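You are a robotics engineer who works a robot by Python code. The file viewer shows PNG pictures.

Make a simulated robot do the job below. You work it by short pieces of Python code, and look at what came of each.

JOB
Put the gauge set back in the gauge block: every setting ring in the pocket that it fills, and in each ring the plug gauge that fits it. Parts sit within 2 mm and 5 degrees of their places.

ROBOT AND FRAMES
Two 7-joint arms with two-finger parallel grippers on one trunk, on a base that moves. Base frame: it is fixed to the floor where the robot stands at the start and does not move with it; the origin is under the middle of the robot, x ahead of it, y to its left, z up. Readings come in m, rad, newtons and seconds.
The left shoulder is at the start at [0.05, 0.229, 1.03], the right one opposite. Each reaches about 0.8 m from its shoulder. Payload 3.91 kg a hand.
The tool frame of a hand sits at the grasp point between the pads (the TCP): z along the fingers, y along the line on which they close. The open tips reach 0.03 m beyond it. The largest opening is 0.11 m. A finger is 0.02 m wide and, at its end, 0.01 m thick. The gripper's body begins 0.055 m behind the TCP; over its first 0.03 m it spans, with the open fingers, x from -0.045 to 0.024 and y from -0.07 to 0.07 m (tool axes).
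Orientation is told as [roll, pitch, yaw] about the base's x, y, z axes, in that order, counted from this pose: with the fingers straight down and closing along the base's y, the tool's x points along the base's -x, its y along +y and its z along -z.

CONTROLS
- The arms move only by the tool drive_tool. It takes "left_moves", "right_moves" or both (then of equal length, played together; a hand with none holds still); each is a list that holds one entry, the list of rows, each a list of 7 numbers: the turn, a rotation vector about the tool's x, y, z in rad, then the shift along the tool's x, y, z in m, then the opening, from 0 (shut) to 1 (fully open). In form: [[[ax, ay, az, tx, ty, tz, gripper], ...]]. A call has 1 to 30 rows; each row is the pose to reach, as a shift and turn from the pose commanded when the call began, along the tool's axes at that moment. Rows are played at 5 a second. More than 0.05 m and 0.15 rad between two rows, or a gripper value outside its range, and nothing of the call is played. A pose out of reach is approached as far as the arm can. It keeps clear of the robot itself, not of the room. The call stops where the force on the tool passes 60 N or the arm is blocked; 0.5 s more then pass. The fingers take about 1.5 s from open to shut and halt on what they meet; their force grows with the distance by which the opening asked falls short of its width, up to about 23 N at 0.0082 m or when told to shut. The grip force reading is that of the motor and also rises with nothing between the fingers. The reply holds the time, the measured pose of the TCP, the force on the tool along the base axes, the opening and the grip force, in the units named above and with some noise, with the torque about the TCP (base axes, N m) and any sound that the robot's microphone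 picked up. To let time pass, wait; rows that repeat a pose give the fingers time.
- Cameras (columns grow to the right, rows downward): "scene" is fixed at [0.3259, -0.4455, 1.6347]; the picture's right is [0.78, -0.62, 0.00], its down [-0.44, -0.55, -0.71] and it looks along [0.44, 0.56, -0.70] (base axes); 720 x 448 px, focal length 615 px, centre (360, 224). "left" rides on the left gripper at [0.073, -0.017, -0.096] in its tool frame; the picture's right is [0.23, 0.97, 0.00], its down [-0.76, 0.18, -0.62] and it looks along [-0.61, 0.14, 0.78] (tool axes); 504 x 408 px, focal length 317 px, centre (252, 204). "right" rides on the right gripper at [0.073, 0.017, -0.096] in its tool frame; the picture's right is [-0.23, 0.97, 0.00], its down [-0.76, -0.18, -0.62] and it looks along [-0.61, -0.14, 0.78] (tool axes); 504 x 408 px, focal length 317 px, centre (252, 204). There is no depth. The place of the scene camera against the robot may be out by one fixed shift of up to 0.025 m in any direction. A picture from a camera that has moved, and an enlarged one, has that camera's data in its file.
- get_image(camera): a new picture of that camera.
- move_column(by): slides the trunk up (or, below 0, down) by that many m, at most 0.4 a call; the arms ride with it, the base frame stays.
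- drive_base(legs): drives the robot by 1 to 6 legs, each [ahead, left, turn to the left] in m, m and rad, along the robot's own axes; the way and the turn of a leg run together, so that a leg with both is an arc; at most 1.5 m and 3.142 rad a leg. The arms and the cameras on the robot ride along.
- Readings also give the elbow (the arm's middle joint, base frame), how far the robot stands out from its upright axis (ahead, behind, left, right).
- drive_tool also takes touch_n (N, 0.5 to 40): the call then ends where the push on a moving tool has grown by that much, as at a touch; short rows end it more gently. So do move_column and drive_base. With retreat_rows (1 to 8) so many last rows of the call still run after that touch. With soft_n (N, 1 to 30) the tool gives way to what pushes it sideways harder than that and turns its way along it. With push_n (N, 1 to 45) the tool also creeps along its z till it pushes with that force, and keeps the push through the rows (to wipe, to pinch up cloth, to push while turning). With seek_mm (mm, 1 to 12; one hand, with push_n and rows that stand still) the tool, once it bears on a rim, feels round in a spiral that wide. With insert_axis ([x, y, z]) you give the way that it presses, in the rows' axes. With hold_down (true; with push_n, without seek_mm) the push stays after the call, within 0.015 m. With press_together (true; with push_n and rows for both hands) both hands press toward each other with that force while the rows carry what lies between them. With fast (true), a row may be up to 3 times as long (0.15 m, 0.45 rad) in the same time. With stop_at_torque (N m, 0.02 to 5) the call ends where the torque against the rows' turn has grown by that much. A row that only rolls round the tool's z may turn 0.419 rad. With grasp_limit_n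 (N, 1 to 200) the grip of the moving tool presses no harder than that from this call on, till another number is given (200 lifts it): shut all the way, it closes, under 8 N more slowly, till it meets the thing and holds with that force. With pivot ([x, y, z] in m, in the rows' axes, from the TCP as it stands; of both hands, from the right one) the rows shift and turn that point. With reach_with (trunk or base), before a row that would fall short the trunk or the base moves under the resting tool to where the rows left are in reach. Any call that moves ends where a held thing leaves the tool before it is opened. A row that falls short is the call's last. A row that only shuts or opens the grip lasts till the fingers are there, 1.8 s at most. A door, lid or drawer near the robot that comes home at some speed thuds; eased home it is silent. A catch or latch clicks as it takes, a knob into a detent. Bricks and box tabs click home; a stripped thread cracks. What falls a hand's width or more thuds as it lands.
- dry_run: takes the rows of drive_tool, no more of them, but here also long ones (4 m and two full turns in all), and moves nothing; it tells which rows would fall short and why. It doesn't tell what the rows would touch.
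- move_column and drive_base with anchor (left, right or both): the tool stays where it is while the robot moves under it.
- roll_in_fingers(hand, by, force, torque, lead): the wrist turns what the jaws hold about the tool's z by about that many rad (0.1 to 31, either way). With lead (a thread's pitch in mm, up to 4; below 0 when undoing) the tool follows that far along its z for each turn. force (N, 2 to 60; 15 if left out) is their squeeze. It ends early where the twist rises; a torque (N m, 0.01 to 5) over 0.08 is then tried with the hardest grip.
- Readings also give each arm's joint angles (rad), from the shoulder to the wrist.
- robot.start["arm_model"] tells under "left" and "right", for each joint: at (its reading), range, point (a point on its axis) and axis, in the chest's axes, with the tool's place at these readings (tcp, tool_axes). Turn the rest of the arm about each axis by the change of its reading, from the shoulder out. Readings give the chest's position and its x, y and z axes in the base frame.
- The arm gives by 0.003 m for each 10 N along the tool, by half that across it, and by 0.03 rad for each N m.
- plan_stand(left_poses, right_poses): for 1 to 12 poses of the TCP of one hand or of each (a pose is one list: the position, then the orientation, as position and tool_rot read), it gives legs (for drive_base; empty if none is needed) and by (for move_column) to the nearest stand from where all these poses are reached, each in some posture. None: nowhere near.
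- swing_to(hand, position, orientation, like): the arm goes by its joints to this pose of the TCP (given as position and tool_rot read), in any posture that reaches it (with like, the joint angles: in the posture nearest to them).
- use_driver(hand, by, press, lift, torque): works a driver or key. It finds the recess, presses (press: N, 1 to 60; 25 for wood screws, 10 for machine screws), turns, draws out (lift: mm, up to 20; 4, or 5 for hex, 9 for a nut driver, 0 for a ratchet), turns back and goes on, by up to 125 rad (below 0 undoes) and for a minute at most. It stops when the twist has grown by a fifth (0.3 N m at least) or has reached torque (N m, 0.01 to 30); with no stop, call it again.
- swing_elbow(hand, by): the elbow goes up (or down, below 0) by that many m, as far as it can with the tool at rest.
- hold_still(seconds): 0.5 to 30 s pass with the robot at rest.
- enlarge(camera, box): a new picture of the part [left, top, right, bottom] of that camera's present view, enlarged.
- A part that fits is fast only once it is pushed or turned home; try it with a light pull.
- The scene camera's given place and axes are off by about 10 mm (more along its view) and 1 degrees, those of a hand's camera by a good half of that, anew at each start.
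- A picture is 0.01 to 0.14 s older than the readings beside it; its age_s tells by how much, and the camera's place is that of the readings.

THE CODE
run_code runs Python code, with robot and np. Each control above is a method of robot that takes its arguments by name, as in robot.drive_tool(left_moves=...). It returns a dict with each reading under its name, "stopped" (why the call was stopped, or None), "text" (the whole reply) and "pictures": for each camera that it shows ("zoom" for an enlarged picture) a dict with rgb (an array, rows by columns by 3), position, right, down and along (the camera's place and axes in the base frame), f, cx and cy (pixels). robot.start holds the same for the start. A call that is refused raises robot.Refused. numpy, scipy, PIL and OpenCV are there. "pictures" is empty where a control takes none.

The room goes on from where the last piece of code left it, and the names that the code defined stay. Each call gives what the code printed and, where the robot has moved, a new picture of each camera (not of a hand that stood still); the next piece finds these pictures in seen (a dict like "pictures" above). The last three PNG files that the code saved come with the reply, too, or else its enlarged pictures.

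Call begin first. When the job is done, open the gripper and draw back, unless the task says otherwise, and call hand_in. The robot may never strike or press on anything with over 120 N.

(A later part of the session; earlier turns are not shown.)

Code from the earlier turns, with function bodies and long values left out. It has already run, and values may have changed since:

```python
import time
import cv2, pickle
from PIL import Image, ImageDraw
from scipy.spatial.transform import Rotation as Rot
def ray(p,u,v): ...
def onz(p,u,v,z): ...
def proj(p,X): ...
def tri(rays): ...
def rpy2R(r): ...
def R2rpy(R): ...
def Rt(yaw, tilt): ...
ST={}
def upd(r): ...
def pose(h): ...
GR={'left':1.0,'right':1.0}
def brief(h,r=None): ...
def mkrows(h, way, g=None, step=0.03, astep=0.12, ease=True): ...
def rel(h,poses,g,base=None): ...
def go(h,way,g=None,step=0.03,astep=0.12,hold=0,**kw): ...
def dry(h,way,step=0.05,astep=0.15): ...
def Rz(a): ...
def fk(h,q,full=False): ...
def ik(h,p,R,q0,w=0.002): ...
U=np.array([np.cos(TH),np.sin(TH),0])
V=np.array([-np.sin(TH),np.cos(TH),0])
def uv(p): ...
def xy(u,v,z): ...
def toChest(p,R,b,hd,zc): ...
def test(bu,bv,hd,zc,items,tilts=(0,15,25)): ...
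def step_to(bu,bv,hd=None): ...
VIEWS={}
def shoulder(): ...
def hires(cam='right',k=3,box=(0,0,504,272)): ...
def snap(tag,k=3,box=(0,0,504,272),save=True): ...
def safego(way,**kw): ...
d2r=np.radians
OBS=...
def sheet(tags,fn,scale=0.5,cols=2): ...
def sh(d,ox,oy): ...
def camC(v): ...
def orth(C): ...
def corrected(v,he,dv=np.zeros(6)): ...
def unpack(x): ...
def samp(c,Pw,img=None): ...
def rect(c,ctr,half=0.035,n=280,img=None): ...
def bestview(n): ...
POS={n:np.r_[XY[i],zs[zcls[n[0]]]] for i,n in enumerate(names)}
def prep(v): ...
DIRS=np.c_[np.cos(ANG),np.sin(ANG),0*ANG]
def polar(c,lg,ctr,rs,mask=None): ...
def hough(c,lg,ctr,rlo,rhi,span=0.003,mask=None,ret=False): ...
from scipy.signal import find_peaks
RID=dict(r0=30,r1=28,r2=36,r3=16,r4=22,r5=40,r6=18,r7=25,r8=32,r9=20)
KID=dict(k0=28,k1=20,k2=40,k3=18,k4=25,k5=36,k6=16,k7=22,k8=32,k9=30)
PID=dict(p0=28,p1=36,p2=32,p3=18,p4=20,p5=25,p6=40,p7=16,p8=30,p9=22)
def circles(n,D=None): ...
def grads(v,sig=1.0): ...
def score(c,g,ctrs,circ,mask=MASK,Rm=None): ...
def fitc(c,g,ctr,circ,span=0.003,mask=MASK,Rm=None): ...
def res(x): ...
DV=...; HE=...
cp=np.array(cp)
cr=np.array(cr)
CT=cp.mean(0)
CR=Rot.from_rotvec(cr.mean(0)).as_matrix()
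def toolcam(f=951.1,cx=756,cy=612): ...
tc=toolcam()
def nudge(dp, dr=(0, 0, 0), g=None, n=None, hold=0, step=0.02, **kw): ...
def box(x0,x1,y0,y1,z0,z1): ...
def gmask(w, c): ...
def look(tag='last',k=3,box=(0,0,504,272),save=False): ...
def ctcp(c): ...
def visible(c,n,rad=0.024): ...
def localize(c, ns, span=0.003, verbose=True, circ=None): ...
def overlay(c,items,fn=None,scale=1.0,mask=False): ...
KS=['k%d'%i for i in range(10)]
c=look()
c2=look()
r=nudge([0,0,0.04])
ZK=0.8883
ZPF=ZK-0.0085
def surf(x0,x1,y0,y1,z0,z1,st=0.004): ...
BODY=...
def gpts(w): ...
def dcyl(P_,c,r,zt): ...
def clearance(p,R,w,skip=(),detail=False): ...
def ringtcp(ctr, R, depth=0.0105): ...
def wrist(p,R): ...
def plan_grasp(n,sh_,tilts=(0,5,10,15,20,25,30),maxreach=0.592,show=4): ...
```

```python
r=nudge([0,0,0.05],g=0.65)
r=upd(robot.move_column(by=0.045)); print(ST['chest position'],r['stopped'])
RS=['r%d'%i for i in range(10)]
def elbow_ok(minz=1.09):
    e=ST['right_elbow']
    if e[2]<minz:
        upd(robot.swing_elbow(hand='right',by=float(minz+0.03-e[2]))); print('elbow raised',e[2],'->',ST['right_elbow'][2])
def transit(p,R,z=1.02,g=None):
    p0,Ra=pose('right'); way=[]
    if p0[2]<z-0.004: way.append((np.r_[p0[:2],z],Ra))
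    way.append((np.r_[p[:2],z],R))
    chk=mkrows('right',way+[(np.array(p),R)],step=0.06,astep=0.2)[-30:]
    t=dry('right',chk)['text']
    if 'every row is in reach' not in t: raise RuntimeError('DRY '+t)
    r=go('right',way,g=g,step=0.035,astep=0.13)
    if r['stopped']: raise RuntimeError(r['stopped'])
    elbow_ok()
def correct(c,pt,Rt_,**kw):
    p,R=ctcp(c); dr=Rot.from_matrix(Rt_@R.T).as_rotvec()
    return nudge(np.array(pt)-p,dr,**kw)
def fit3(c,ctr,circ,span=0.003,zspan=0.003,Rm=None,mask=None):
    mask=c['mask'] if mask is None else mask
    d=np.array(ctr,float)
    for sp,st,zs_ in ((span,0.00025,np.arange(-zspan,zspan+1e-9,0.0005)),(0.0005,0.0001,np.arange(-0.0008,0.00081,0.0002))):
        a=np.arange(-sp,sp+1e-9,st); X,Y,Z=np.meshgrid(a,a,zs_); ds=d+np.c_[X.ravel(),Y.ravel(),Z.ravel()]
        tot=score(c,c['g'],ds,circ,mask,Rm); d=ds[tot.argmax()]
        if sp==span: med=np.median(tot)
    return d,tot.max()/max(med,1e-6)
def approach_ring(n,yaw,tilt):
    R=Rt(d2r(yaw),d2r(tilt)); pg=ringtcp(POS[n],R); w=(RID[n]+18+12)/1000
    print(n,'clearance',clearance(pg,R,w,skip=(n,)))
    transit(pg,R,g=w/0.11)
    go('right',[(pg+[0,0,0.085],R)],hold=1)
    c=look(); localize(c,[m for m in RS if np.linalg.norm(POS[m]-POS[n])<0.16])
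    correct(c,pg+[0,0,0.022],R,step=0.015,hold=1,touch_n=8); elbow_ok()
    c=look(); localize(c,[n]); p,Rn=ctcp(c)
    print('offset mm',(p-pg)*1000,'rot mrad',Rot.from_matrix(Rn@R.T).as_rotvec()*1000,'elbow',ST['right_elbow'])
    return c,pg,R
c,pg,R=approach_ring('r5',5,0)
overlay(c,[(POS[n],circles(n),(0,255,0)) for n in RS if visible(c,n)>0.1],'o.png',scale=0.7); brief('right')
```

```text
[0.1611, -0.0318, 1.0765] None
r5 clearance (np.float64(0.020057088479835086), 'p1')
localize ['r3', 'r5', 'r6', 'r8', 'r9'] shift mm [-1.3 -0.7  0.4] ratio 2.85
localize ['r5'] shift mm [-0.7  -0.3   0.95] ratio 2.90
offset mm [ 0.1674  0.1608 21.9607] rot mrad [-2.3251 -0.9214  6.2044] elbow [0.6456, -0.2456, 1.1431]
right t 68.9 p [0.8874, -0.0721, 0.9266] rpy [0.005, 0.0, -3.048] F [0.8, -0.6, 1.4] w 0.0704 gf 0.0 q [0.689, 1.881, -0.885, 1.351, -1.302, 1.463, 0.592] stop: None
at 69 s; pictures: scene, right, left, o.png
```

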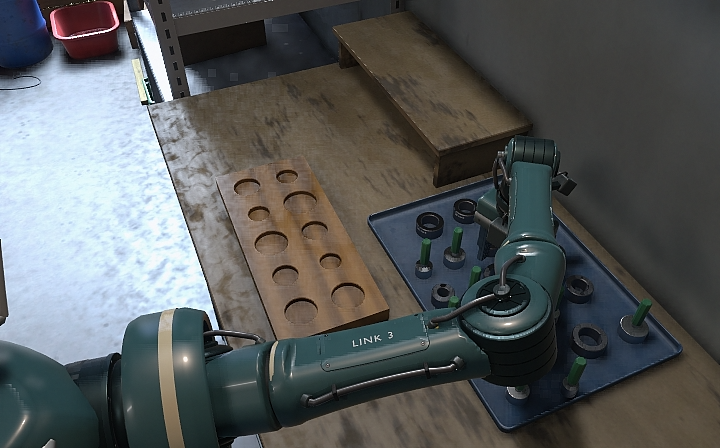

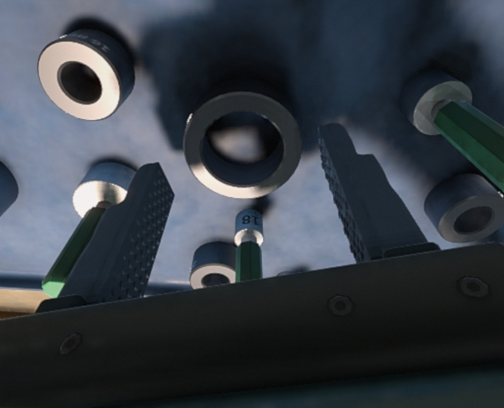

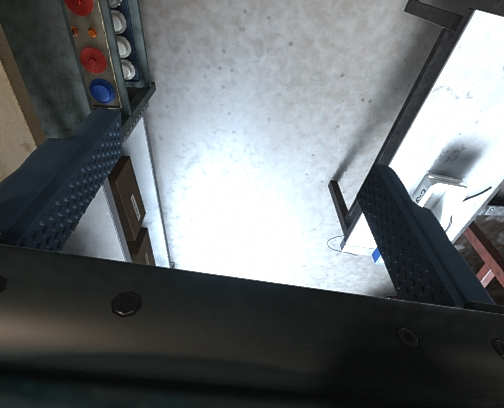

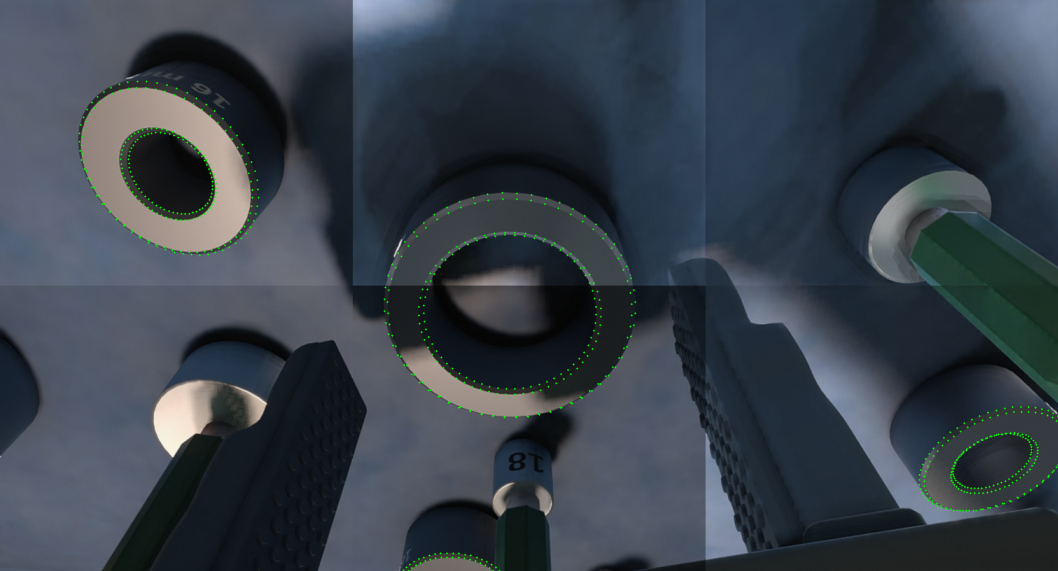

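```python
HELD={}
def fit_tilt(c,ctr,circ,Rm=None,mask=None):
    from scipy.optimize import minimize
    mask=c['mask'] if mask is None else mask; Rm=np.eye(3) if Rm is None else Rm
    f=lambda x:-score(c,c['g'],(ctr+x[:3]*0.001)[None],circ,mask,Rot.from_rotvec([x[3]*0.02,x[4]*0.02,0]).as_matrix()@Rm)[0]
    best=None
    for x0 in (np.zeros(5),np.array([0,0,0,1,0.]),np.array([0,0,0,-1,0.]),np.array([0,0,0,0,1.]),np.array([0,0,0,0,-1.])):
        o=minimize(f,x0,method='Nelder-Mead',options=dict(initial_simplex=x0+np.vstack([np.zeros(5),np.eye(5)*0.3]),xatol=0.02,fatol=1e-5))
        if best is None or o.fun<best.fun: best=o
    x=best.x
    return ctr+x[:3]*0.001,Rot.from_rotvec([x[3]*0.02,x[4]*0.02,0]).as_matrix()@Rm,-best.fun,-f(np.zeros(5))
def grab_ring(n,c,pg,R):
    r=correct(c,pg,R,step=0.008,hold=1,touch_n=6)
    if r['stopped']: raise RuntimeError('touch')
    nudge([0,0,0],g=0.0,n=1); nudge([0,0,0],n=2); brief('right')
    w=ST['right_width']*1000
    if abs(w-(RID[n]+18-1.5))>3: raise RuntimeError('width %f'%w)
    nudge([0,0,0.03],step=0.01,hold=1)
    HELD.update(n=n,loc=R.T@(POS[n]-pg),ax=R.T@np.array([0,0,1.]),R=R)
    c=look(); p,Rn=ctcp(c)
    ctr,ratio=fit3(c,p+Rn@HELD['loc'],circles(n))
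    ctr2,Rm,s1,s0=fit_tilt(c,ctr,circles(n))
    print('in hand: expected',HELD['loc']*1000,'found',Rn.T@(ctr-p)*1000,'ratio %.2f'%ratio,'tiltfit',Rn.T@(ctr2-p)*1000,'axis',Rm[:,2],'score %.3f/%.3f'%(s1,s0),'F',ST['right_mean force'])
    HELD['loc']=Rn.T@(ctr-p); HELD['ax']=Rn.T@np.array([0,0,1.])
    return c,ctr
c,ctr=grab_ring('r5',c,pg,R)
overlay(c,[(ctr,circles('r5')+[(0.029,-0.021)],(0,255,0))],'o.png',scale=0.7)
```

```text
right t 71.9 p [0.8876, -0.0714, 0.904] rpy [-0.003, 0.004, -3.058] F [-0.3, -0.3, -0.3] w 0.0573 gf 23.0 q [0.686, 1.878, -0.948, 1.367, -1.286, 1.386, 0.6] stop: None
in hand: expected [ 0.   0.  19.5] found [ 0.1932 -0.4857 19.2012] ratio 2.79 tiltfit [ 0.2919 -0.5157 19.1157] axis [0.0001 0.0065 1.    ] score 1.039/1.027 F [0.07, -0.26, -2.1]
at 73 s; pictures: scene, right, o.png
```

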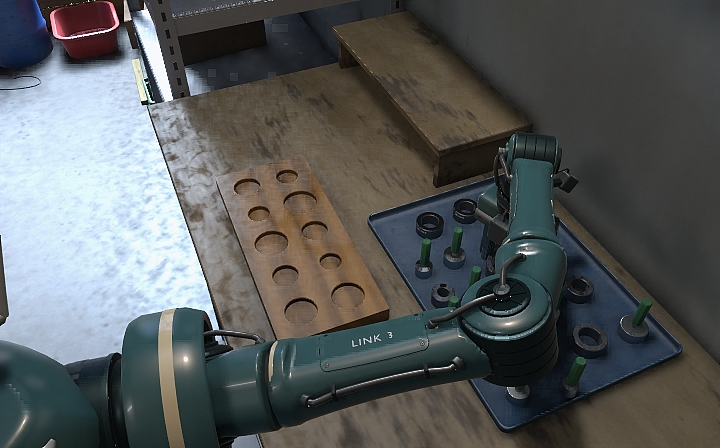

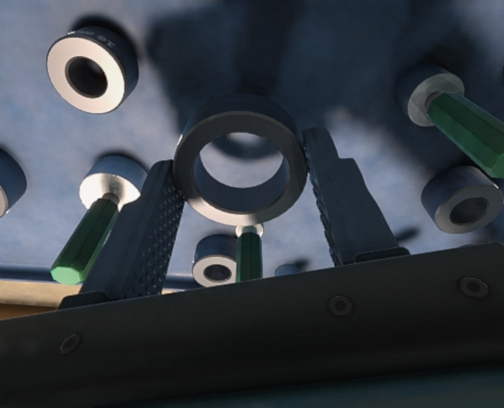

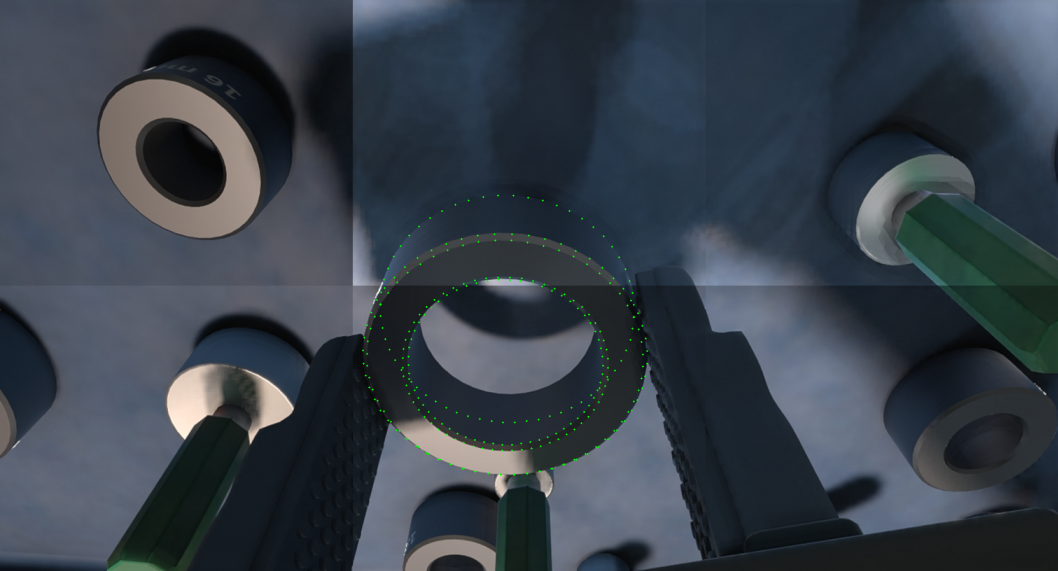

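```python
def heldmask(c,rad,h,extra=None):
    p,Rn=ctcp(c); ctr=p+Rn@HELD['loc']
    pts_=np.vstack([ctr+DIRS*(rad+0.001)+[0,0,0.001],ctr+DIRS*(rad+0.001)-[0,0,h+0.001]])
    m=c['mask'].copy(); cv2.fillConvexPoly(m,cv2.convexHull(np.round(proj(c,pts_)).astype(np.int32)),0)
    return m
def level(yaw):
    # hand orientation with the held part upright and heading yaw
    Rg=HELD['R']; a=Rg@HELD['ax']; fix=Rot.from_rotvec(np.cross(a,[0,0,1.])).as_matrix(); Rg=fix@Rg
    y0=np.arctan2(Rg[1,0],Rg[0,0])
    return Rz(d2r(yaw)-y0)@Rg
def freeK(): return [k for k in KS if k not in FILLED]
FILLED={}
def marks(): return freeK()+list(FILLED.values())
def measure_held(c,n,span=0.002):
    p,Rn=ctcp(c); ctr,ratio=fit3(c,p+Rn@HELD['loc'],circles(n),span=span,zspan=span)
    return Rn.T@(ctr-p),ratio
def hover_pocket(n,k,yaw):
    R=level(yaw); seat=np.r_[POS[k][:2],ZPF+0.022]; pt=seat-R@HELD['loc']
    print('clearance at seat',clearance(pt,R,(RID[n]+18+10)/1000,skip=(n,)))
    transit(pt,R)
    go('right',[(pt+[0,0,0.035],R)],hold=1)
    for h in (0.0125,0.0125):
        c=look(); loc,ratio=measure_held(c,n)
        full=c['mask']; c['mask']=heldmask(c,RID[n]/2000+.009,0.022); localize(c,marks()); c['mask']=full
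        p,Rn=ctcp(c)
        print(' held shift',np.round((loc-HELD['loc'])*1000,2),'ratio %.2f'%ratio,'ring-seat mm',np.round((p+Rn@loc-seat)*1000,2),'rot',np.round(Rot.from_matrix(Rn@R.T).as_rotvec()*1000,1))
        if np.linalg.norm(loc-HELD['loc'])>0.0015: raise RuntimeError('held part moved')
        HELD['loc']=loc; pt=seat-R@loc
        if p[2]-pt[2]<0.02: break
        correct(c,pt+[0,0,h],R,step=0.01,hold=1,touch_n=6)
    return c,pt,R
c,pt,R=hover_pocket('r5','k2',35); brief('right'); print(ST['right_elbow'])
p,Rn=ctcp(c)
overlay(c,[(POS[n],circles(n),(0,255,0)) for n in KS if visible(c,n)>0.1]+[(p+Rn@HELD['loc'],circles('r5'),(255,255,0))],'o.png',scale=0.7)
```

```text
clearance at seat (np.float64(0.14956581416278905), 'riser')
localize ['k0', 'k1', 'k5'] shift mm [0.9 0.9 0.2] ratio 2.29
 held shift [ 0. -0. -0.] ratio 2.31 ring-seat mm [ 0.42 -0.91 34.62] rot [-1.2  0.7  8.3]
localize ['k0', 'k1', 'k3'] shift mm [ 0.   -0.3   0.95] ratio 2.42
 held shift [ 0.14 -0.02 -0.2 ] ratio 2.35 ring-seat mm [ 0.73 -0.47 12.71] rot [-2.8  0.7 -2.2]
right t 80.3 p [0.7345, 0.266, 0.9347] rpy [0.003, 0.004, -2.534] F [-0.1, 0.3, -2.1] w 0.0573 gf 23.3 q [-0.84, 2.337, 0.513, 1.4, -0.984, 1.236, 0.759] stop: None
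[0.6585, -0.0107, 1.2105]
at 80 s; pictures: scene, right, o.png
```

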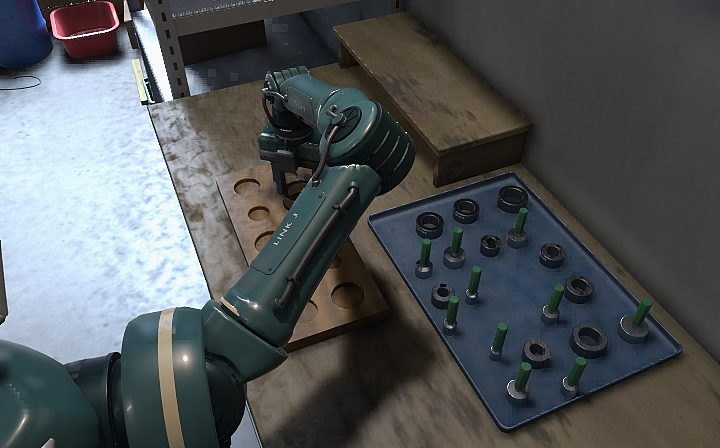

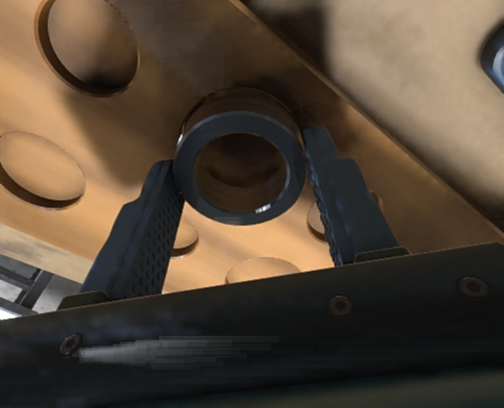

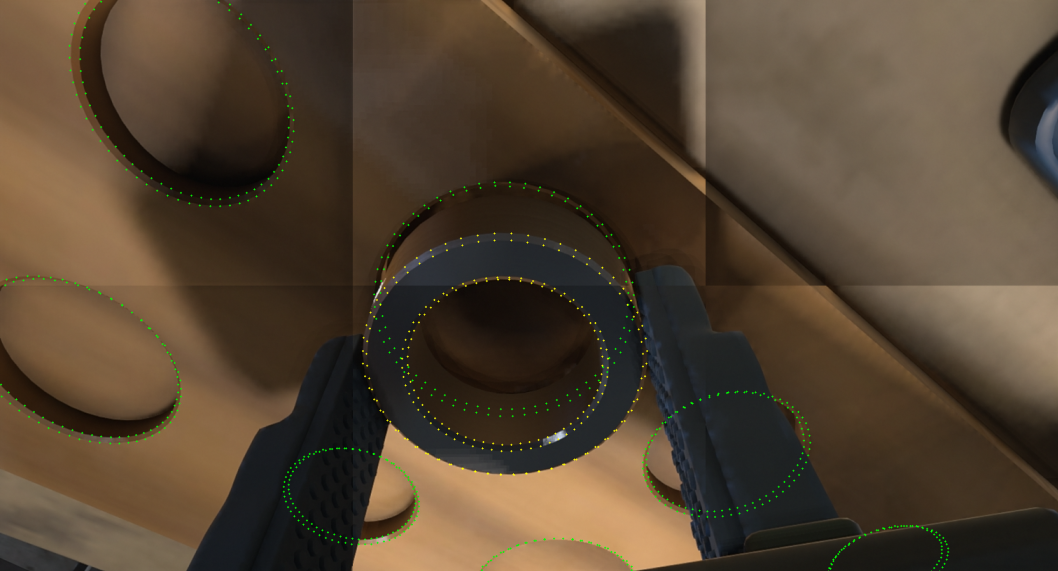

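```python
def where(n,rad,h,lm=None):
    c=look(); loc,ratio=measure_held(c,n)
    full=c['mask']; c['mask']=heldmask(c,rad,h); localize(c,lm or marks(),verbose=False); c['mask']=full
    p,Rn=ctcp(c); return c,p+Rn@loc,loc
def lower(c,pt,R,extra=0.002,touch=8):
    p,Rn=ctcp(c); d=pt-p
    nudge([d[0],d[1],0],Rot.from_matrix(R@Rn.T).as_rotvec(),n=1,hold=1)
    dz=d[2]-extra
    r=nudge([0,0,dz],n=int(np.ceil(-dz/0.0015)),touch_n=touch); brief('right')
    return r
r=lower(c,pt,R)
c,ctr,loc=where('r5',0.029,0.022); print('ring - seat mm',(ctr-np.r_[POS['k2'][:2],ZPF+0.022])*1000,'slip',(loc-HELD['loc'])*1000,ST['right_mean force'],ST['right_moment'])
overlay(c,[(POS[n],circles(n),(0,255,0)) for n in KS if visible(c,n)>0.1]+[(ctr,circles('r5'),(255,255,0))],'o.png',scale=0.7)
```

```text
right t 82.9 p [0.7349, 0.2672, 0.9195] rpy [0.003, 0.004, -2.534] F [0.7, -0.5, -1.5] w 0.0573 gf 22.8 q [-0.866, 2.339, 0.51, 1.405, -0.988, 1.204, 0.764] stop: None
ring - seat mm [-0.2029  0.5647 -0.5587] slip [-0. -0.  0.] [0.38, -0.64, -0.92] [0.03, 0.03, 0.03]
at 83 s; pictures: scene, right, o.png
```

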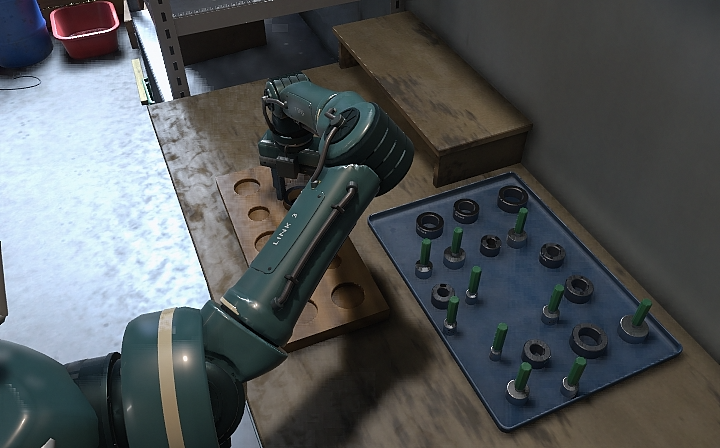

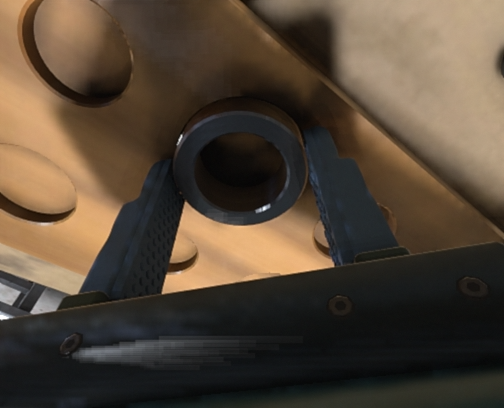

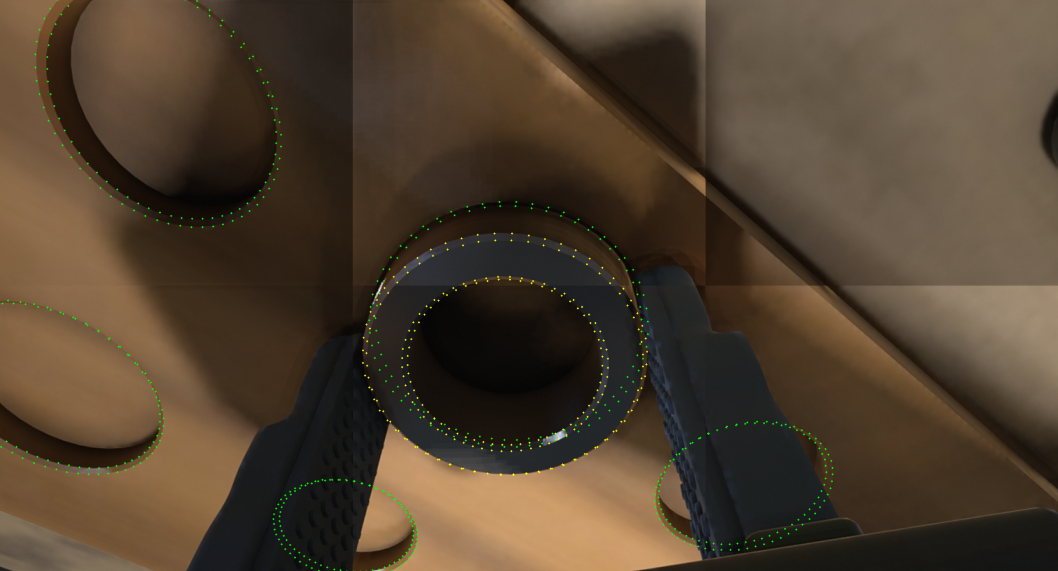

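```python
r=nudge([0,0,-0.002],n=4,touch_n=5); brief('right')
c,ctr,loc=where('r5',0.029,0.022); print('ring - seat mm',(ctr-np.r_[POS['k2'][:2],ZPF+0.022])*1000,'slip',(loc-HELD['loc'])*1000,ST['right_mean force'])
def release_ring(n,k):
    nudge([0,0,0],g=(RID[n]+18+10)/110,n=1); nudge([0,0,0],n=1)
    nudge([0,0,0.03],step=0.01,hold=1)
    c=look(); localize(c,[m for m in marks() if m!=k],verbose=False)
    seat=np.r_[POS[k][:2],ZPF+0.022]
    ctr,ratio=fit3(c,seat,circles(n),span=0.002,zspan=0.004); ctr2,Rm,s1,s0=fit_tilt(c,ctr,circles(n))
    print(n,'in',k,'offset mm',np.round((ctr-seat)*1000,2),'ratio %.2f'%ratio,'axis',np.round(Rm[:,2],3))
    POS[n]=ctr; FILLED[k]=n; HELD.clear()
    return c
c=release_ring('r5','k2')
overlay(c,[(POS[n],circles(n),(0,255,0)) for n in marks() if visible(c,n)>0.1],'o.png',scale=0.7)
```

```text
right t 84.4 p [0.735, 0.2671, 0.9194] rpy [0.0, 0.005, -2.532] F [1.6, -1.4, 4.1] w 0.0573 gf 23.2 q [-0.866, 2.337, 0.51, 1.403, -0.988, 1.201, 0.763] stop: None
ring - seat mm [-0.1376  0.6232 -0.8689] slip [-0.  0.  0.] [0.92, -1.13, 4.42]
r5 in k2 offset mm [-0.25  0.35 -1.  ] ratio 2.21 axis [0.    0.002 1.   ]
at 88 s; pictures: scene, right, o.png
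```

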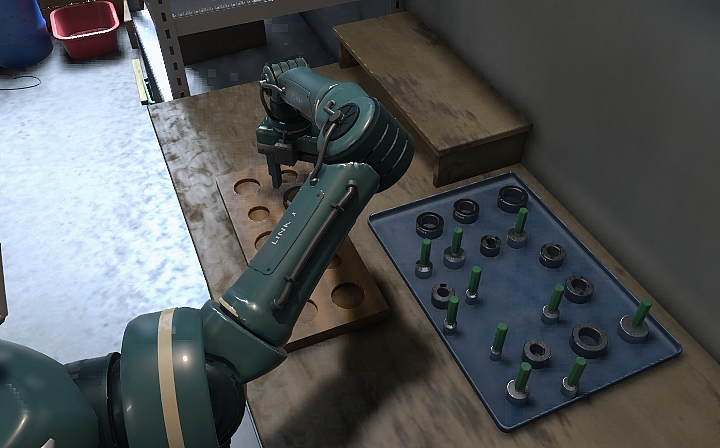

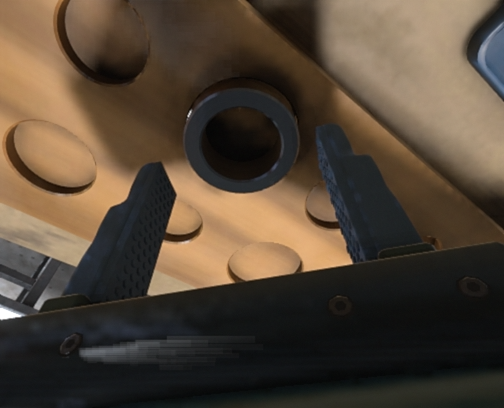

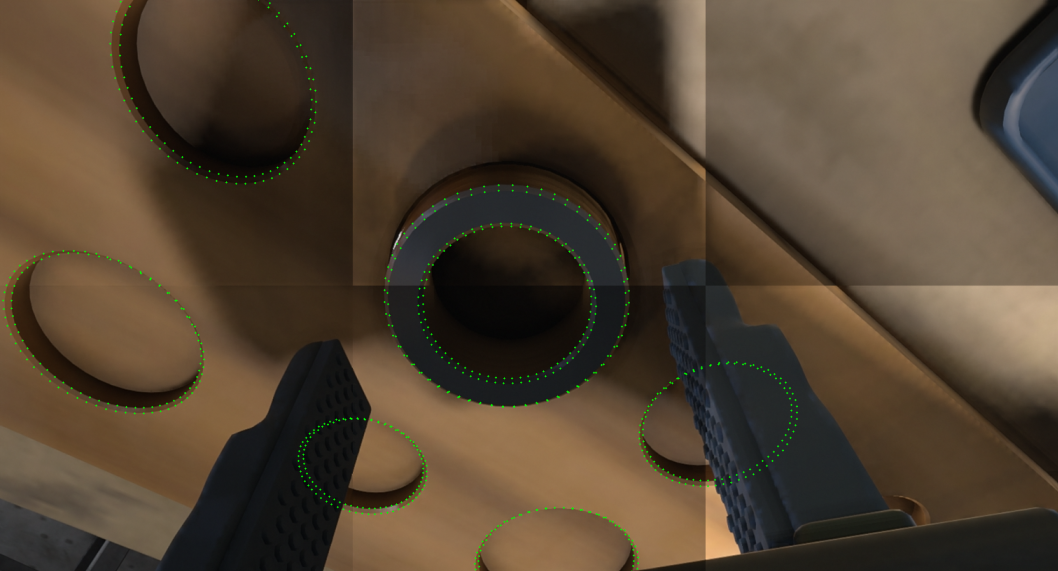

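```python
ZPF=ZK-0.0095
def ringtcp(ctr,R,depth=0.0102):
    st=np.hypot(R[0,2],R[1,2])
    return np.array(ctr)-[0,0,depth-0.008*st]-R[:,2]*0.03
KOF={n:[k for k in KID if KID[k]==RID[n]][0] for n in RID}
def onTray(): return [n for n in RS if n not in FILLED.values() and n!=HELD.get('n')]
def approach_ring(n,yaw,tilt):
    R=Rt(d2r(yaw),d2r(tilt)); pg=ringtcp(POS[n],R); w=(RID[n]+18+12)/1000
    cl=clearance(pg,R,w,skip=(n,)); print(n,'clearance %.1f mm %s'%(cl[0]*1000,cl[1]))
    if cl[0]<0.007: raise RuntimeError('clearance')
    transit(pg,R,g=w/0.11)
    go('right',[(pg+[0,0,0.085],R)],hold=1)
    c=look(); localize(c,[m for m in onTray() if np.linalg.norm(POS[m]-POS[n])<0.16])
    r=correct(c,pg+[0,0,0.022],R,step=0.015,hold=1,touch_n=8)
    if r['stopped']: raise RuntimeError('touch')
    elbow_ok()
    c=look(); localize(c,[n]); p,Rn=ctcp(c)
    print('offset mm',np.round((p-pg)*1000,1),'elbow',ST['right_elbow'])
    if np.linalg.norm((p-pg)[:2])>0.003: raise RuntimeError('off')
    return c,pg,R
def place_ring(n,yaw):
    k=KOF[n]
    c,pt,R=hover_pocket(n,k,yaw)
    r=lower(c,pt,R,extra=0.002,touch=6)
    c,ctr,loc=where(n,RID[n]/2000+.009,0.022); e=(ctr-np.r_[POS[k][:2],ZPF+0.022])*1000
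    print('ring - seat mm',np.round(e,2),'slip',np.round((loc-HELD['loc'])*1000,2),ST['right_mean force'])
    if e[2]>2.0:
        overlay(c,[(POS[m],circles(m),(0,255,0)) for m in marks() if visible(c,m)>0.1]+[(ctr,circles(n),(255,255,0))],'o.png',scale=0.7)
        raise RuntimeError('not seated')
    c=release_ring(n,k)
    return overlay(c,[(POS[m],circles(m),(0,255,0)) for m in marks() if visible(c,m)>0.1],scale=0.5)
def do_ring(n,yaw,tilt,pyaw):
    c,pg,R=approach_ring(n,yaw,tilt)
    c,ctr=grab_ring(n,c,pg,R)
    return place_ring(n,pyaw)
t0=time.time()
im=do_ring('r1',38,3,55); sheet([im],'o.png',cols=1); print(time.time()-t0)
```

```text
r1 clearance 19.2 mm r0
localize ['r0', 'r1', 'r2', 'r3'] shift mm [-1.  -0.6  0.9] ratio 2.84
localize ['r1'] shift mm [ 0.6 -0.5  0.4] ratio 2.78
offset mm [-0.3 -0.  22.8] elbow [0.6917, -0.0871, 1.1466]
right t 98.5 p [0.9581, 0.0753, 0.906] rpy [-0.001, 0.05, -2.48] F [0.1, 0.2, -0.5] w 0.0456 gf 23.0 q [-0.99, 2.012, 0.482, 0.764, -0.993, 1.335, -0.073] stop: None
in hand: expected [ 0.5119  0.     20.2321] found [ 0.1213 -0.4872 20.4125] ratio 2.72 tiltfit [ 0.2776 -0.4565 20.1135] axis [-0.0083  0.0055  1.    ] score 1.011/1.002 F [-0.16, -0.11, -1.78]
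clearance at seat (np.float64(0.03546277035021361), 'r5')
localize ['k0', 'k1', 'k3', 'k4', 'r5'] shift mm [-0.6   0.6   0.55] ratio 2.56
 held shift [-0.22 -0.11  0.39] ratio 2.24 ring-seat mm [ 0.79 -0.19 32.83] rot [ 3.4 -3.8 -0.4]
localize ['k0', 'k1', 'k3', 'r5'] shift mm [-0.5  0.1  0.2] ratio 2.59
 held shift [ 0.  0. -0.] ratio 2.14 ring-seat mm [-0.13 -0.24 12.43] rot [ 1.8 -2.4  0.6]
right t 109.6 p [0.6813, 0.3602, 0.9202] rpy [-0.006, 0.046, -2.184] F [-0.3, -1.0, 1.6] w 0.0456 gf 22.9 q [-1.087, 2.524, 0.787, 1.22, -1.038, 1.246, 0.553] stop: None
ring - seat mm [-0.19  0.21 -0.73] slip [ 0.22  0.1  -0.39] [0.15, -0.96, 1.82]
r1 in k0 offset mm [-0.35  0.25 -0.5 ] ratio 2.00 axis [0.002 0.003 1.   ]
73.38855838775635
at 113 s; pictures: scene, right, o.png
```

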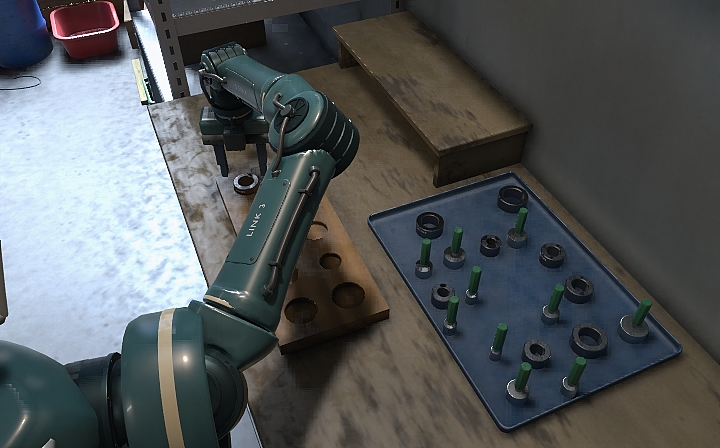

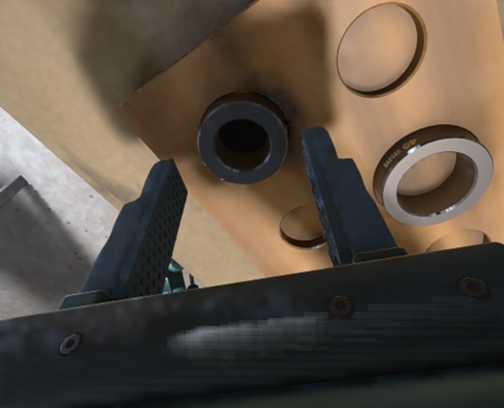

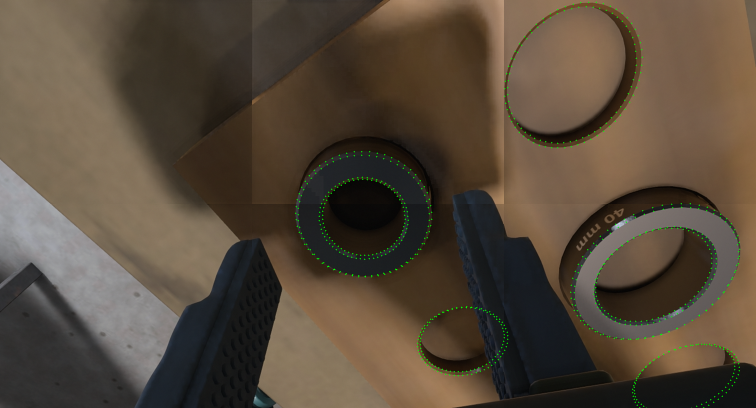

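```python
ims=[do_ring('r9',-40,0,45)]
ims.append(do_ring('r6',-73,0,30)); sheet(ims,'o.png',cols=2)
```

```text
r9 clearance 19.0 mm p9
Traceback (most recent call last):
  File "code32", line 2, in <module>
    ims=[do_ring('r9',-40,0,45)]
         ~~~~~~~^^^^^^^^^^^^^^^
  File "code31", line 34, in do_ring
    c,pg,R=approach_ring(n,yaw,tilt)
           ~~~~~~~~~~~~~^^^^^^^^^^^^
  File "code31", line 12, in approach_ring
    transit(pg,R,g=w/0.11)
    ~~~~~~~^^^^^^^^^^^^^^^
  File "code26", line 15, in transit
    if 'every row is in reach' not in t: raise RuntimeError('DRY '+t)
                                         ^^^^^^^^^^^^^^^^^^^^^^^^^^^^
RuntimeError: DRY right hand would fall short: row 8, 9, 10, 11, 12, 13 (row 8: joint 6 at its end (1 is at the shoulder); short by 0.036 m and 0.105 rad; another posture of the arm reaches the last pose; with reach_with the robot looks for a place from which the rows are in reach)
at 113 s; pictures: scene
```

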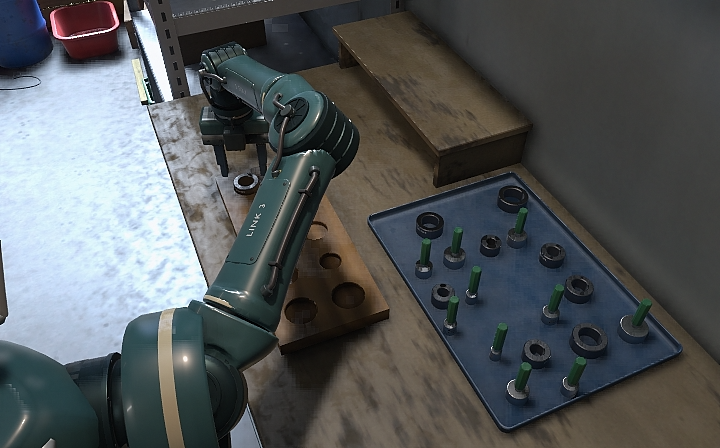

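```python
def arcway(p0,Ra,p,R,z,bulge=0.0,n=None):
    s_=shoulder(); a=p0[:2]-s_[:2]; b=np.array(p[:2])-s_[:2]
    ra,rb=np.linalg.norm(a),np.linalg.norm(b); ta,tb=np.arctan2(a[1],a[0]),np.arctan2(b[1],b[0])
    rv=Rot.from_matrix(Ra.T@R).as_rotvec()
    n=n or int(max(1,np.ceil(np.linalg.norm(a-b)/0.06),np.ceil(np.linalg.norm(rv)/0.24)))
    out=[]
    for i in range(1,n+1):
        s=i/n; r=ra+(rb-ra)*s; r=min(max(r,0.53),r+bulge*np.sin(np.pi*s)); t=ta+(tb-ta)*s
        out.append((np.r_[s_[:2]+r*np.array([np.cos(t),np.sin(t)]),z],Ra@Rot.from_rotvec(rv*s).as_matrix()))
    return out
def transit(p,R,z=1.02,g=None):
    p0,Ra=pose('right')
    if p0[2]<z-0.004:
        r=nudge([0,0,z-p0[2]],step=0.025)
        if r['stopped']: raise RuntimeError(r['stopped'])
    for attempt in range(3):
        p0,Ra=pose('right')
        for bulge in (0,0.06,0.12):
            way=arcway(p0,Ra,p,R,z,bulge)
            t=dry('right',way+[((np.r_[p[:2],z]+p)/2,R),(np.array(p),R)])['text']
            if 'every row is in reach' in t: break
        else:
            print('dry:',t[:160],ST['right_joint angles'],ST['right_elbow'])
            if attempt==2: raise RuntimeError('DRY')
            upd(robot.swing_elbow(hand='right',by=0.04)); continue
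        break
    r=go('right',way,g=g,step=0.035,astep=0.13)
    if r['stopped']: raise RuntimeError(r['stopped'])
    p1,R1=pose('right')
    if np.linalg.norm(p1-way[-1][0])>0.008: raise RuntimeError('transit fell short '+r['text'])
    elbow_ok()
ims=[do_ring('r9',-40,0,45)]
sheet(ims,'o.png',cols=1)
```

```text
r9 clearance 19.0 mm p9
dry: right hand would fall short: row 8 (row 8: joint 6 at its end (1 is at the shoulder); short by 0.021 m and 0.052 rad; another posture of the arm reaches the las [-0.953, 2.56, 0.829, 1.114, -0.976, 1.456, 0.499] [0.6255, 0.0567, 1.2227]
dry: right hand would fall short: row 8 (row 8: joint 6 at its end (1 is at the shoulder); short by 0.02 m and 0.052 rad; another posture of the arm reaches the last [-0.951, 2.56, 0.829, 1.115, -0.976, 1.456, 0.501] [0.6255, 0.0567, 1.2227]
dry: right hand would fall short: row 8 (row 8: joint 6 at its end (1 is at the shoulder); short by 0.02 m and 0.052 rad; another posture of the arm reaches the last [-0.951, 2.56, 0.829, 1.115, -0.976, 1.456, 0.501] [0.6255, 0.0567, 1.2227]
Traceback (most recent call last):
  File "code33", line 33, in <module>
    ims=[do_ring('r9',-40,0,45)]
         ~~~~~~~^^^^^^^^^^^^^^^
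  File "code31", line 34, in do_ring
    c,pg,R=approach_ring(n,yaw,tilt)
           ~~~~~~~~~~~~~^^^^^^^^^^^^
  File "code31", line 12, in approach_ring
    transit(pg,R,g=w/0.11)
    ~~~~~~~^^^^^^^^^^^^^^^
  File "code33", line 25, in transit
    if attempt==2: raise RuntimeError('DRY')
                   ^^^^^^^^^^^^^^^^^^^^^^^^^
RuntimeError: DRY
at 115 s; pictures: scene, right
```

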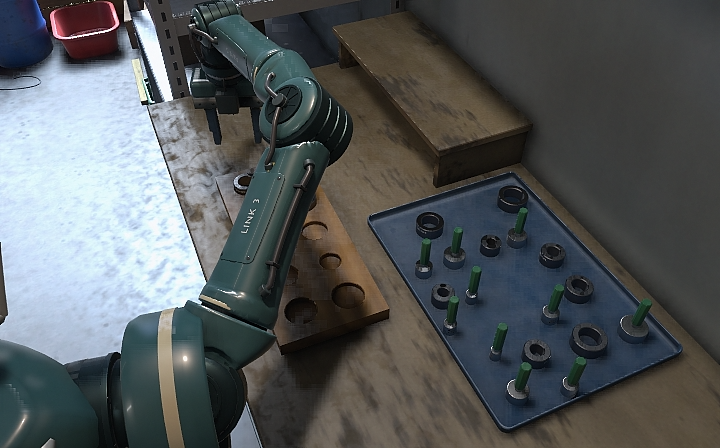

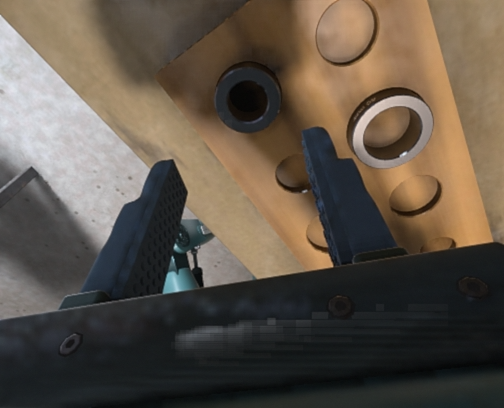

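```python
def elbow_up(target=0.11):
    e=ST['right_elbow'][2]; want=ST['chest position'][2]+target
    if e<want-0.02 and ST['right_joint angles'][1]<2.5:
        try: upd(robot.swing_elbow(hand='right',by=float(want-e)))
        except robot.Refused as ex: print('elbow refused',ex)
def transit(p,R,z=1.02,g=None,bulge=0.06):
    p0,Ra=pose('right')
    if p0[2]<z-0.004:
        r=nudge([0,0,z-p0[2]],step=0.025)
        if r['stopped']: raise RuntimeError(r['stopped'])
    p0,Ra=pose('right'); way=arcway(p0,Ra,p,R,z,bulge); i=0; lowest=9
    while i<len(way):
        elbow_up()
        for m in (3,2,1):
            t=dry('right',way[i:i+m])['text']
            if 'every row is in reach' in t: break
        else: raise RuntimeError('DRY '+t+str(ST['right_joint angles']))
        r=go('right',way[i:i+m],g=g,step=0.035,astep=0.13); i+=m
        if r['stopped']: raise RuntimeError(r['stopped'])
        lowest=min(lowest,ST['right_elbow'][2])
    p1,R1=pose('right')
    if np.linalg.norm(p1-way[-1][0])>0.008: raise RuntimeError('transit fell short '+r['text'])
    elbow_up()
    t=dry('right',[((np.r_[p[:2],z]+p)/2,R),(np.array(p),R)])['text']
    print('transit: lowest elbow',lowest,'q',ST['right_joint angles'])
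    if 'every row is in reach' not in t: raise RuntimeError('DRY down '+t)
ims=[do_ring('r9',-40,0,45)]
sheet(ims,'o.png',cols=1)
```

```text
r9 clearance 19.0 mm p9
transit: lowest elbow 1.1551 q [0.904, 2.295, -1.065, 1.517, -1.145, 1.574, 1.176]
localize ['r9'] shift mm [ 1.    1.4  -0.05] ratio 3.42
localize ['r9'] shift mm [-0.5 -0.7  1.7] ratio 2.63
offset mm [-0.4 -1.  22.7] elbow [0.5558, -0.3214, 1.1754]
right t 129.9 p [0.8251, -0.1975, 0.9056] rpy [0.0, -0.003, 2.441] F [0.3, -0.2, -0.2] w 0.037 gf 22.5 q [0.984, 2.234, -1.382, 1.613, -1.218, 1.279, 1.204] stop: None
in hand: expected [ 0.   0.  19.8] found [-0.4133 -0.5672 19.7   ] ratio 2.82 tiltfit [-0.187  -0.5173 19.34  ] axis [0.0041 0.0098 0.9999] score 1.018/1.005 F [-0.38, -0.37, -1.61]
clearance at seat (np.float64(0.019620533219327566), 'r1')
transit: lowest elbow 1.1486 q [-1.028, 2.567, 0.761, 0.817, -0.92, 1.562, 0.412]
localize ['k1', 'k3'] shift mm [-0.2   0.2   0.95] ratio 2.03
 held shift [ 0.21  0.   -0.3 ] ratio 2.25 ring-seat mm [ 0.2   0.48 36.37] rot [-1.9 -0.4  2.9]
localize ['k1', 'k3'] shift mm [-0.1  0.4 -0.2] ratio 2.20
 held shift [0. 0. 0.] ratio 2.27 ring-seat mm [-0.8   0.02 11.66] rot [-3.1 -0.6  4.8]
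right t 145.6 p [0.7563, 0.3407, 0.9198] rpy [-0.006, -0.004, -2.362] F [-0.8, -1.0, 0.6] w 0.037 gf 22.9 q [-1.157, 2.51, 0.749, 0.946, -0.951, 1.347, 0.463] stop: None
Traceback (most recent call last):
  File "code31", line 36, in do_ring
    return place_ring(n,pyaw)
  File "code31", line 26, in place_ring
    c,ctr,loc=where(n,RID[n]/2000+.009,0.022); e=(ctr-np.r_[POS[k][:2],ZPF+0.022])*1000
              ~~~~~^^^^^^^^^^^^^^^^^^^^^^^^^^
  File "code29", line 4, in where
    full=c['mask']; c['mask']=heldmask(c,rad,h); localize(c,lm or marks(),verbose=False); c['mask']=full
                                                 ~~~~~~~~^^^^^^^^^^^^^^^^^^^^^^^^^^^^^^^
  File "code24", line 41, in localize
    d=ds[tot.argmax()]
         ^^^^^^^^^^
AttributeError: 'int' object has no attribute 'argmax'
at 146 s; pictures: scene, right, 432_zoom.png, 433_zoom.png, 434_zoom.png
```

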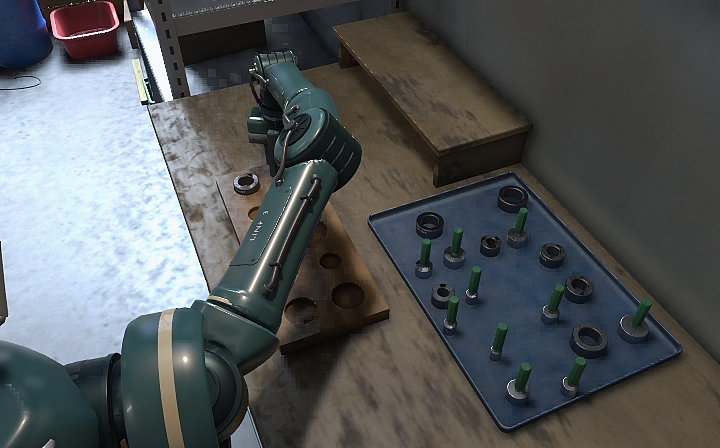

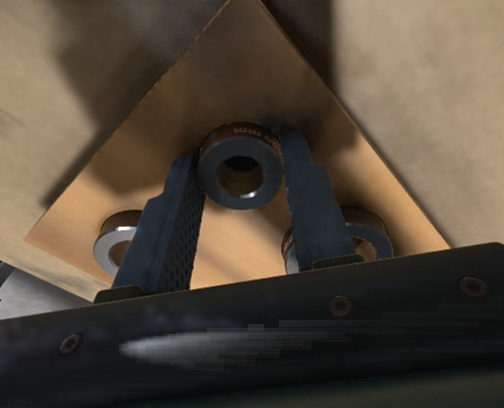

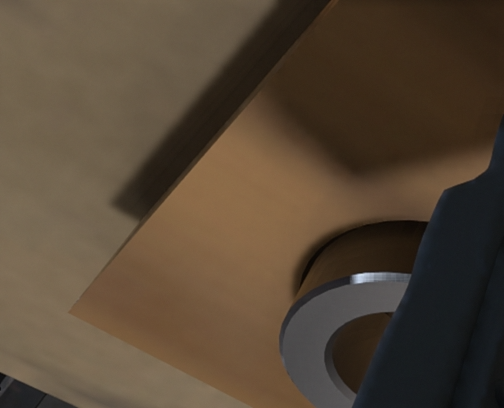

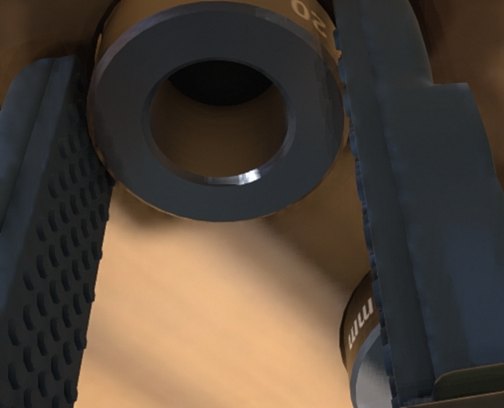

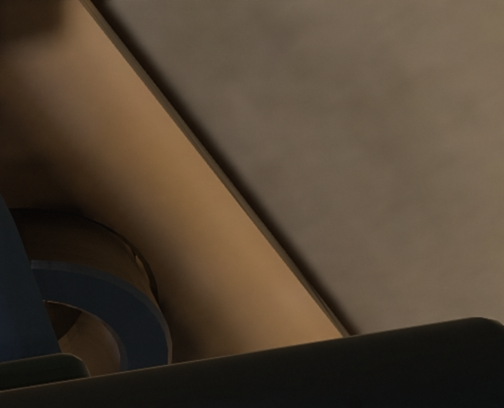

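```python
def visible(c,n,rad=None):
    if (POS[n]-c['position'])@c['along']<0.03: return 0
    rad=rad or max(cc[0] for cc in circles(n))
    return samp(c,(POS[n]+rad*DIRS[::3])[None],c['mask']).mean()
def localize(c,ns,span=0.003,verbose=True,circ=None,thr=0.2):
    circ=circ or circles
    ns=[n for n in ns if visible(c,n)>thr]
    d=np.zeros(3)
    if not ns: print('localize: no landmarks'); return d
    for sp,st,zs_ in ((span,0.0003,np.arange(-0.003,0.0031,0.00075)),(0.0005,0.0001,np.arange(-0.0008,0.00081,0.0002))):
        a=np.arange(-sp,sp+1e-9,st); X,Y,Z=np.meshgrid(a,a,zs_); ds=d+np.c_[X.ravel(),Y.ravel(),Z.ravel()]
        tot=sum(score(c,c['g'],POS[n]+ds,circ(n),c['mask']) for n in ns)
        d=ds[tot.argmax()]
        if sp==span: med=np.median(tot)
    c['position']=c['position']-d
    if verbose: print('localize',ns,'shift mm',np.round(-d*1000,2),'ratio %.2f'%(tot.max()/med))
    return d
n,k='r9','k1'
c,ctr,loc=where(n,RID[n]/2000+.009,0.022); e=(ctr-np.r_[POS[k][:2],ZPF+0.022])*1000; print(e,ST['right_mean force'])
assert e[2]<2
c=release_ring(n,k); ims=[overlay(c,[(POS[m],circles(m),(0,255,0)) for m in marks() if visible(c,m)>0.1],scale=0.5)]
try: ims.append(do_ring('r6',-73,0,10))
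finally: sheet(ims,'o.png',cols=2)
```

```text
[-0.1492  0.0188 -0.9456] [0.34, 0.11, 1.89]
r9 in k1 offset mm [0.35 0.35 0.  ] ratio 2.11 axis [-0.005 -0.001  1.   ]
r6 clearance 16.6 mm p4
transit: lowest elbow 1.192 q [0.677, 2.121, -0.684, 1.73, -1.152, 1.571, 2.224]
localize ['r3', 'r6'] shift mm [ 1.6  -0.6   0.55] ratio 2.66
localize ['r6'] shift mm [-0.3  -0.1   0.95] ratio 2.47
offset mm [ 0.3  0.  21.4] elbow [0.6123, -0.2673, 1.1871]
right t 163.2 p [0.7932, -0.0397, 0.9056] rpy [-0.004, 0.005, 1.863] F [-0.9, 0.5, -0.6] w 0.0349 gf 22.8 q [0.665, 2.059, -0.977, 1.82, -1.255, 1.25, 2.255] stop: None
in hand: expected [ 0.   0.  19.8] found [-0.3773 -0.4798 19.7997] ratio 2.54 tiltfit [-0.1877 -0.4118 19.4699] axis [-0.0033  0.0084  1.    ] score 0.913/0.910 F [0.03, -0.27, -0.8]
clearance at seat (np.float64(0.0188738094845294), 'r1')
transit: lowest elbow 1.2076 q [-0.702, 2.431, 0.628, 1.477, -0.922, 1.396, 1.372]
localize ['k3', 'k4', 'k5', 'k7', 'r5', 'r1'] shift mm [-0.5  0.3 -0.2] ratio 2.55
 held shift [-0.38 -0.17  0.6 ] ratio 2.32 ring-seat mm [-0.42  1.03 33.94] rot [ 2.3 -1.7  1.7]
localize ['k3', 'k4', 'k5', 'k7', 'r5', 'r1'] shift mm [ 0.1  0.5 -1.3] ratio 2.53
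 held shift [ 0.53  0.19 -0.9 ] ratio 2.07 ring-seat mm [ 0.12 -0.45 13.13] rot [ 1.2 -1.8  5.2]
right t 176.8 p [0.6626, 0.288, 0.9211] rpy [0.0, 0.003, -2.974] F [0.6, -0.9, 1.4] w 0.0349 gf 22.8 q [-0.853, 2.407, 0.574, 1.564, -1.012, 1.169, 1.422] stop: None
ring - seat mm [-0.21  0.28 -0.54] slip [-0.23 -0.14  0.5 ] [0.08, -0.55, 2.41]
r6 in k3 offset mm [ 0.05  0.15 -0.4 ] ratio 2.03 axis [0.007 0.008 1.   ]
at 180 s; pictures: scene, right, o.png
```

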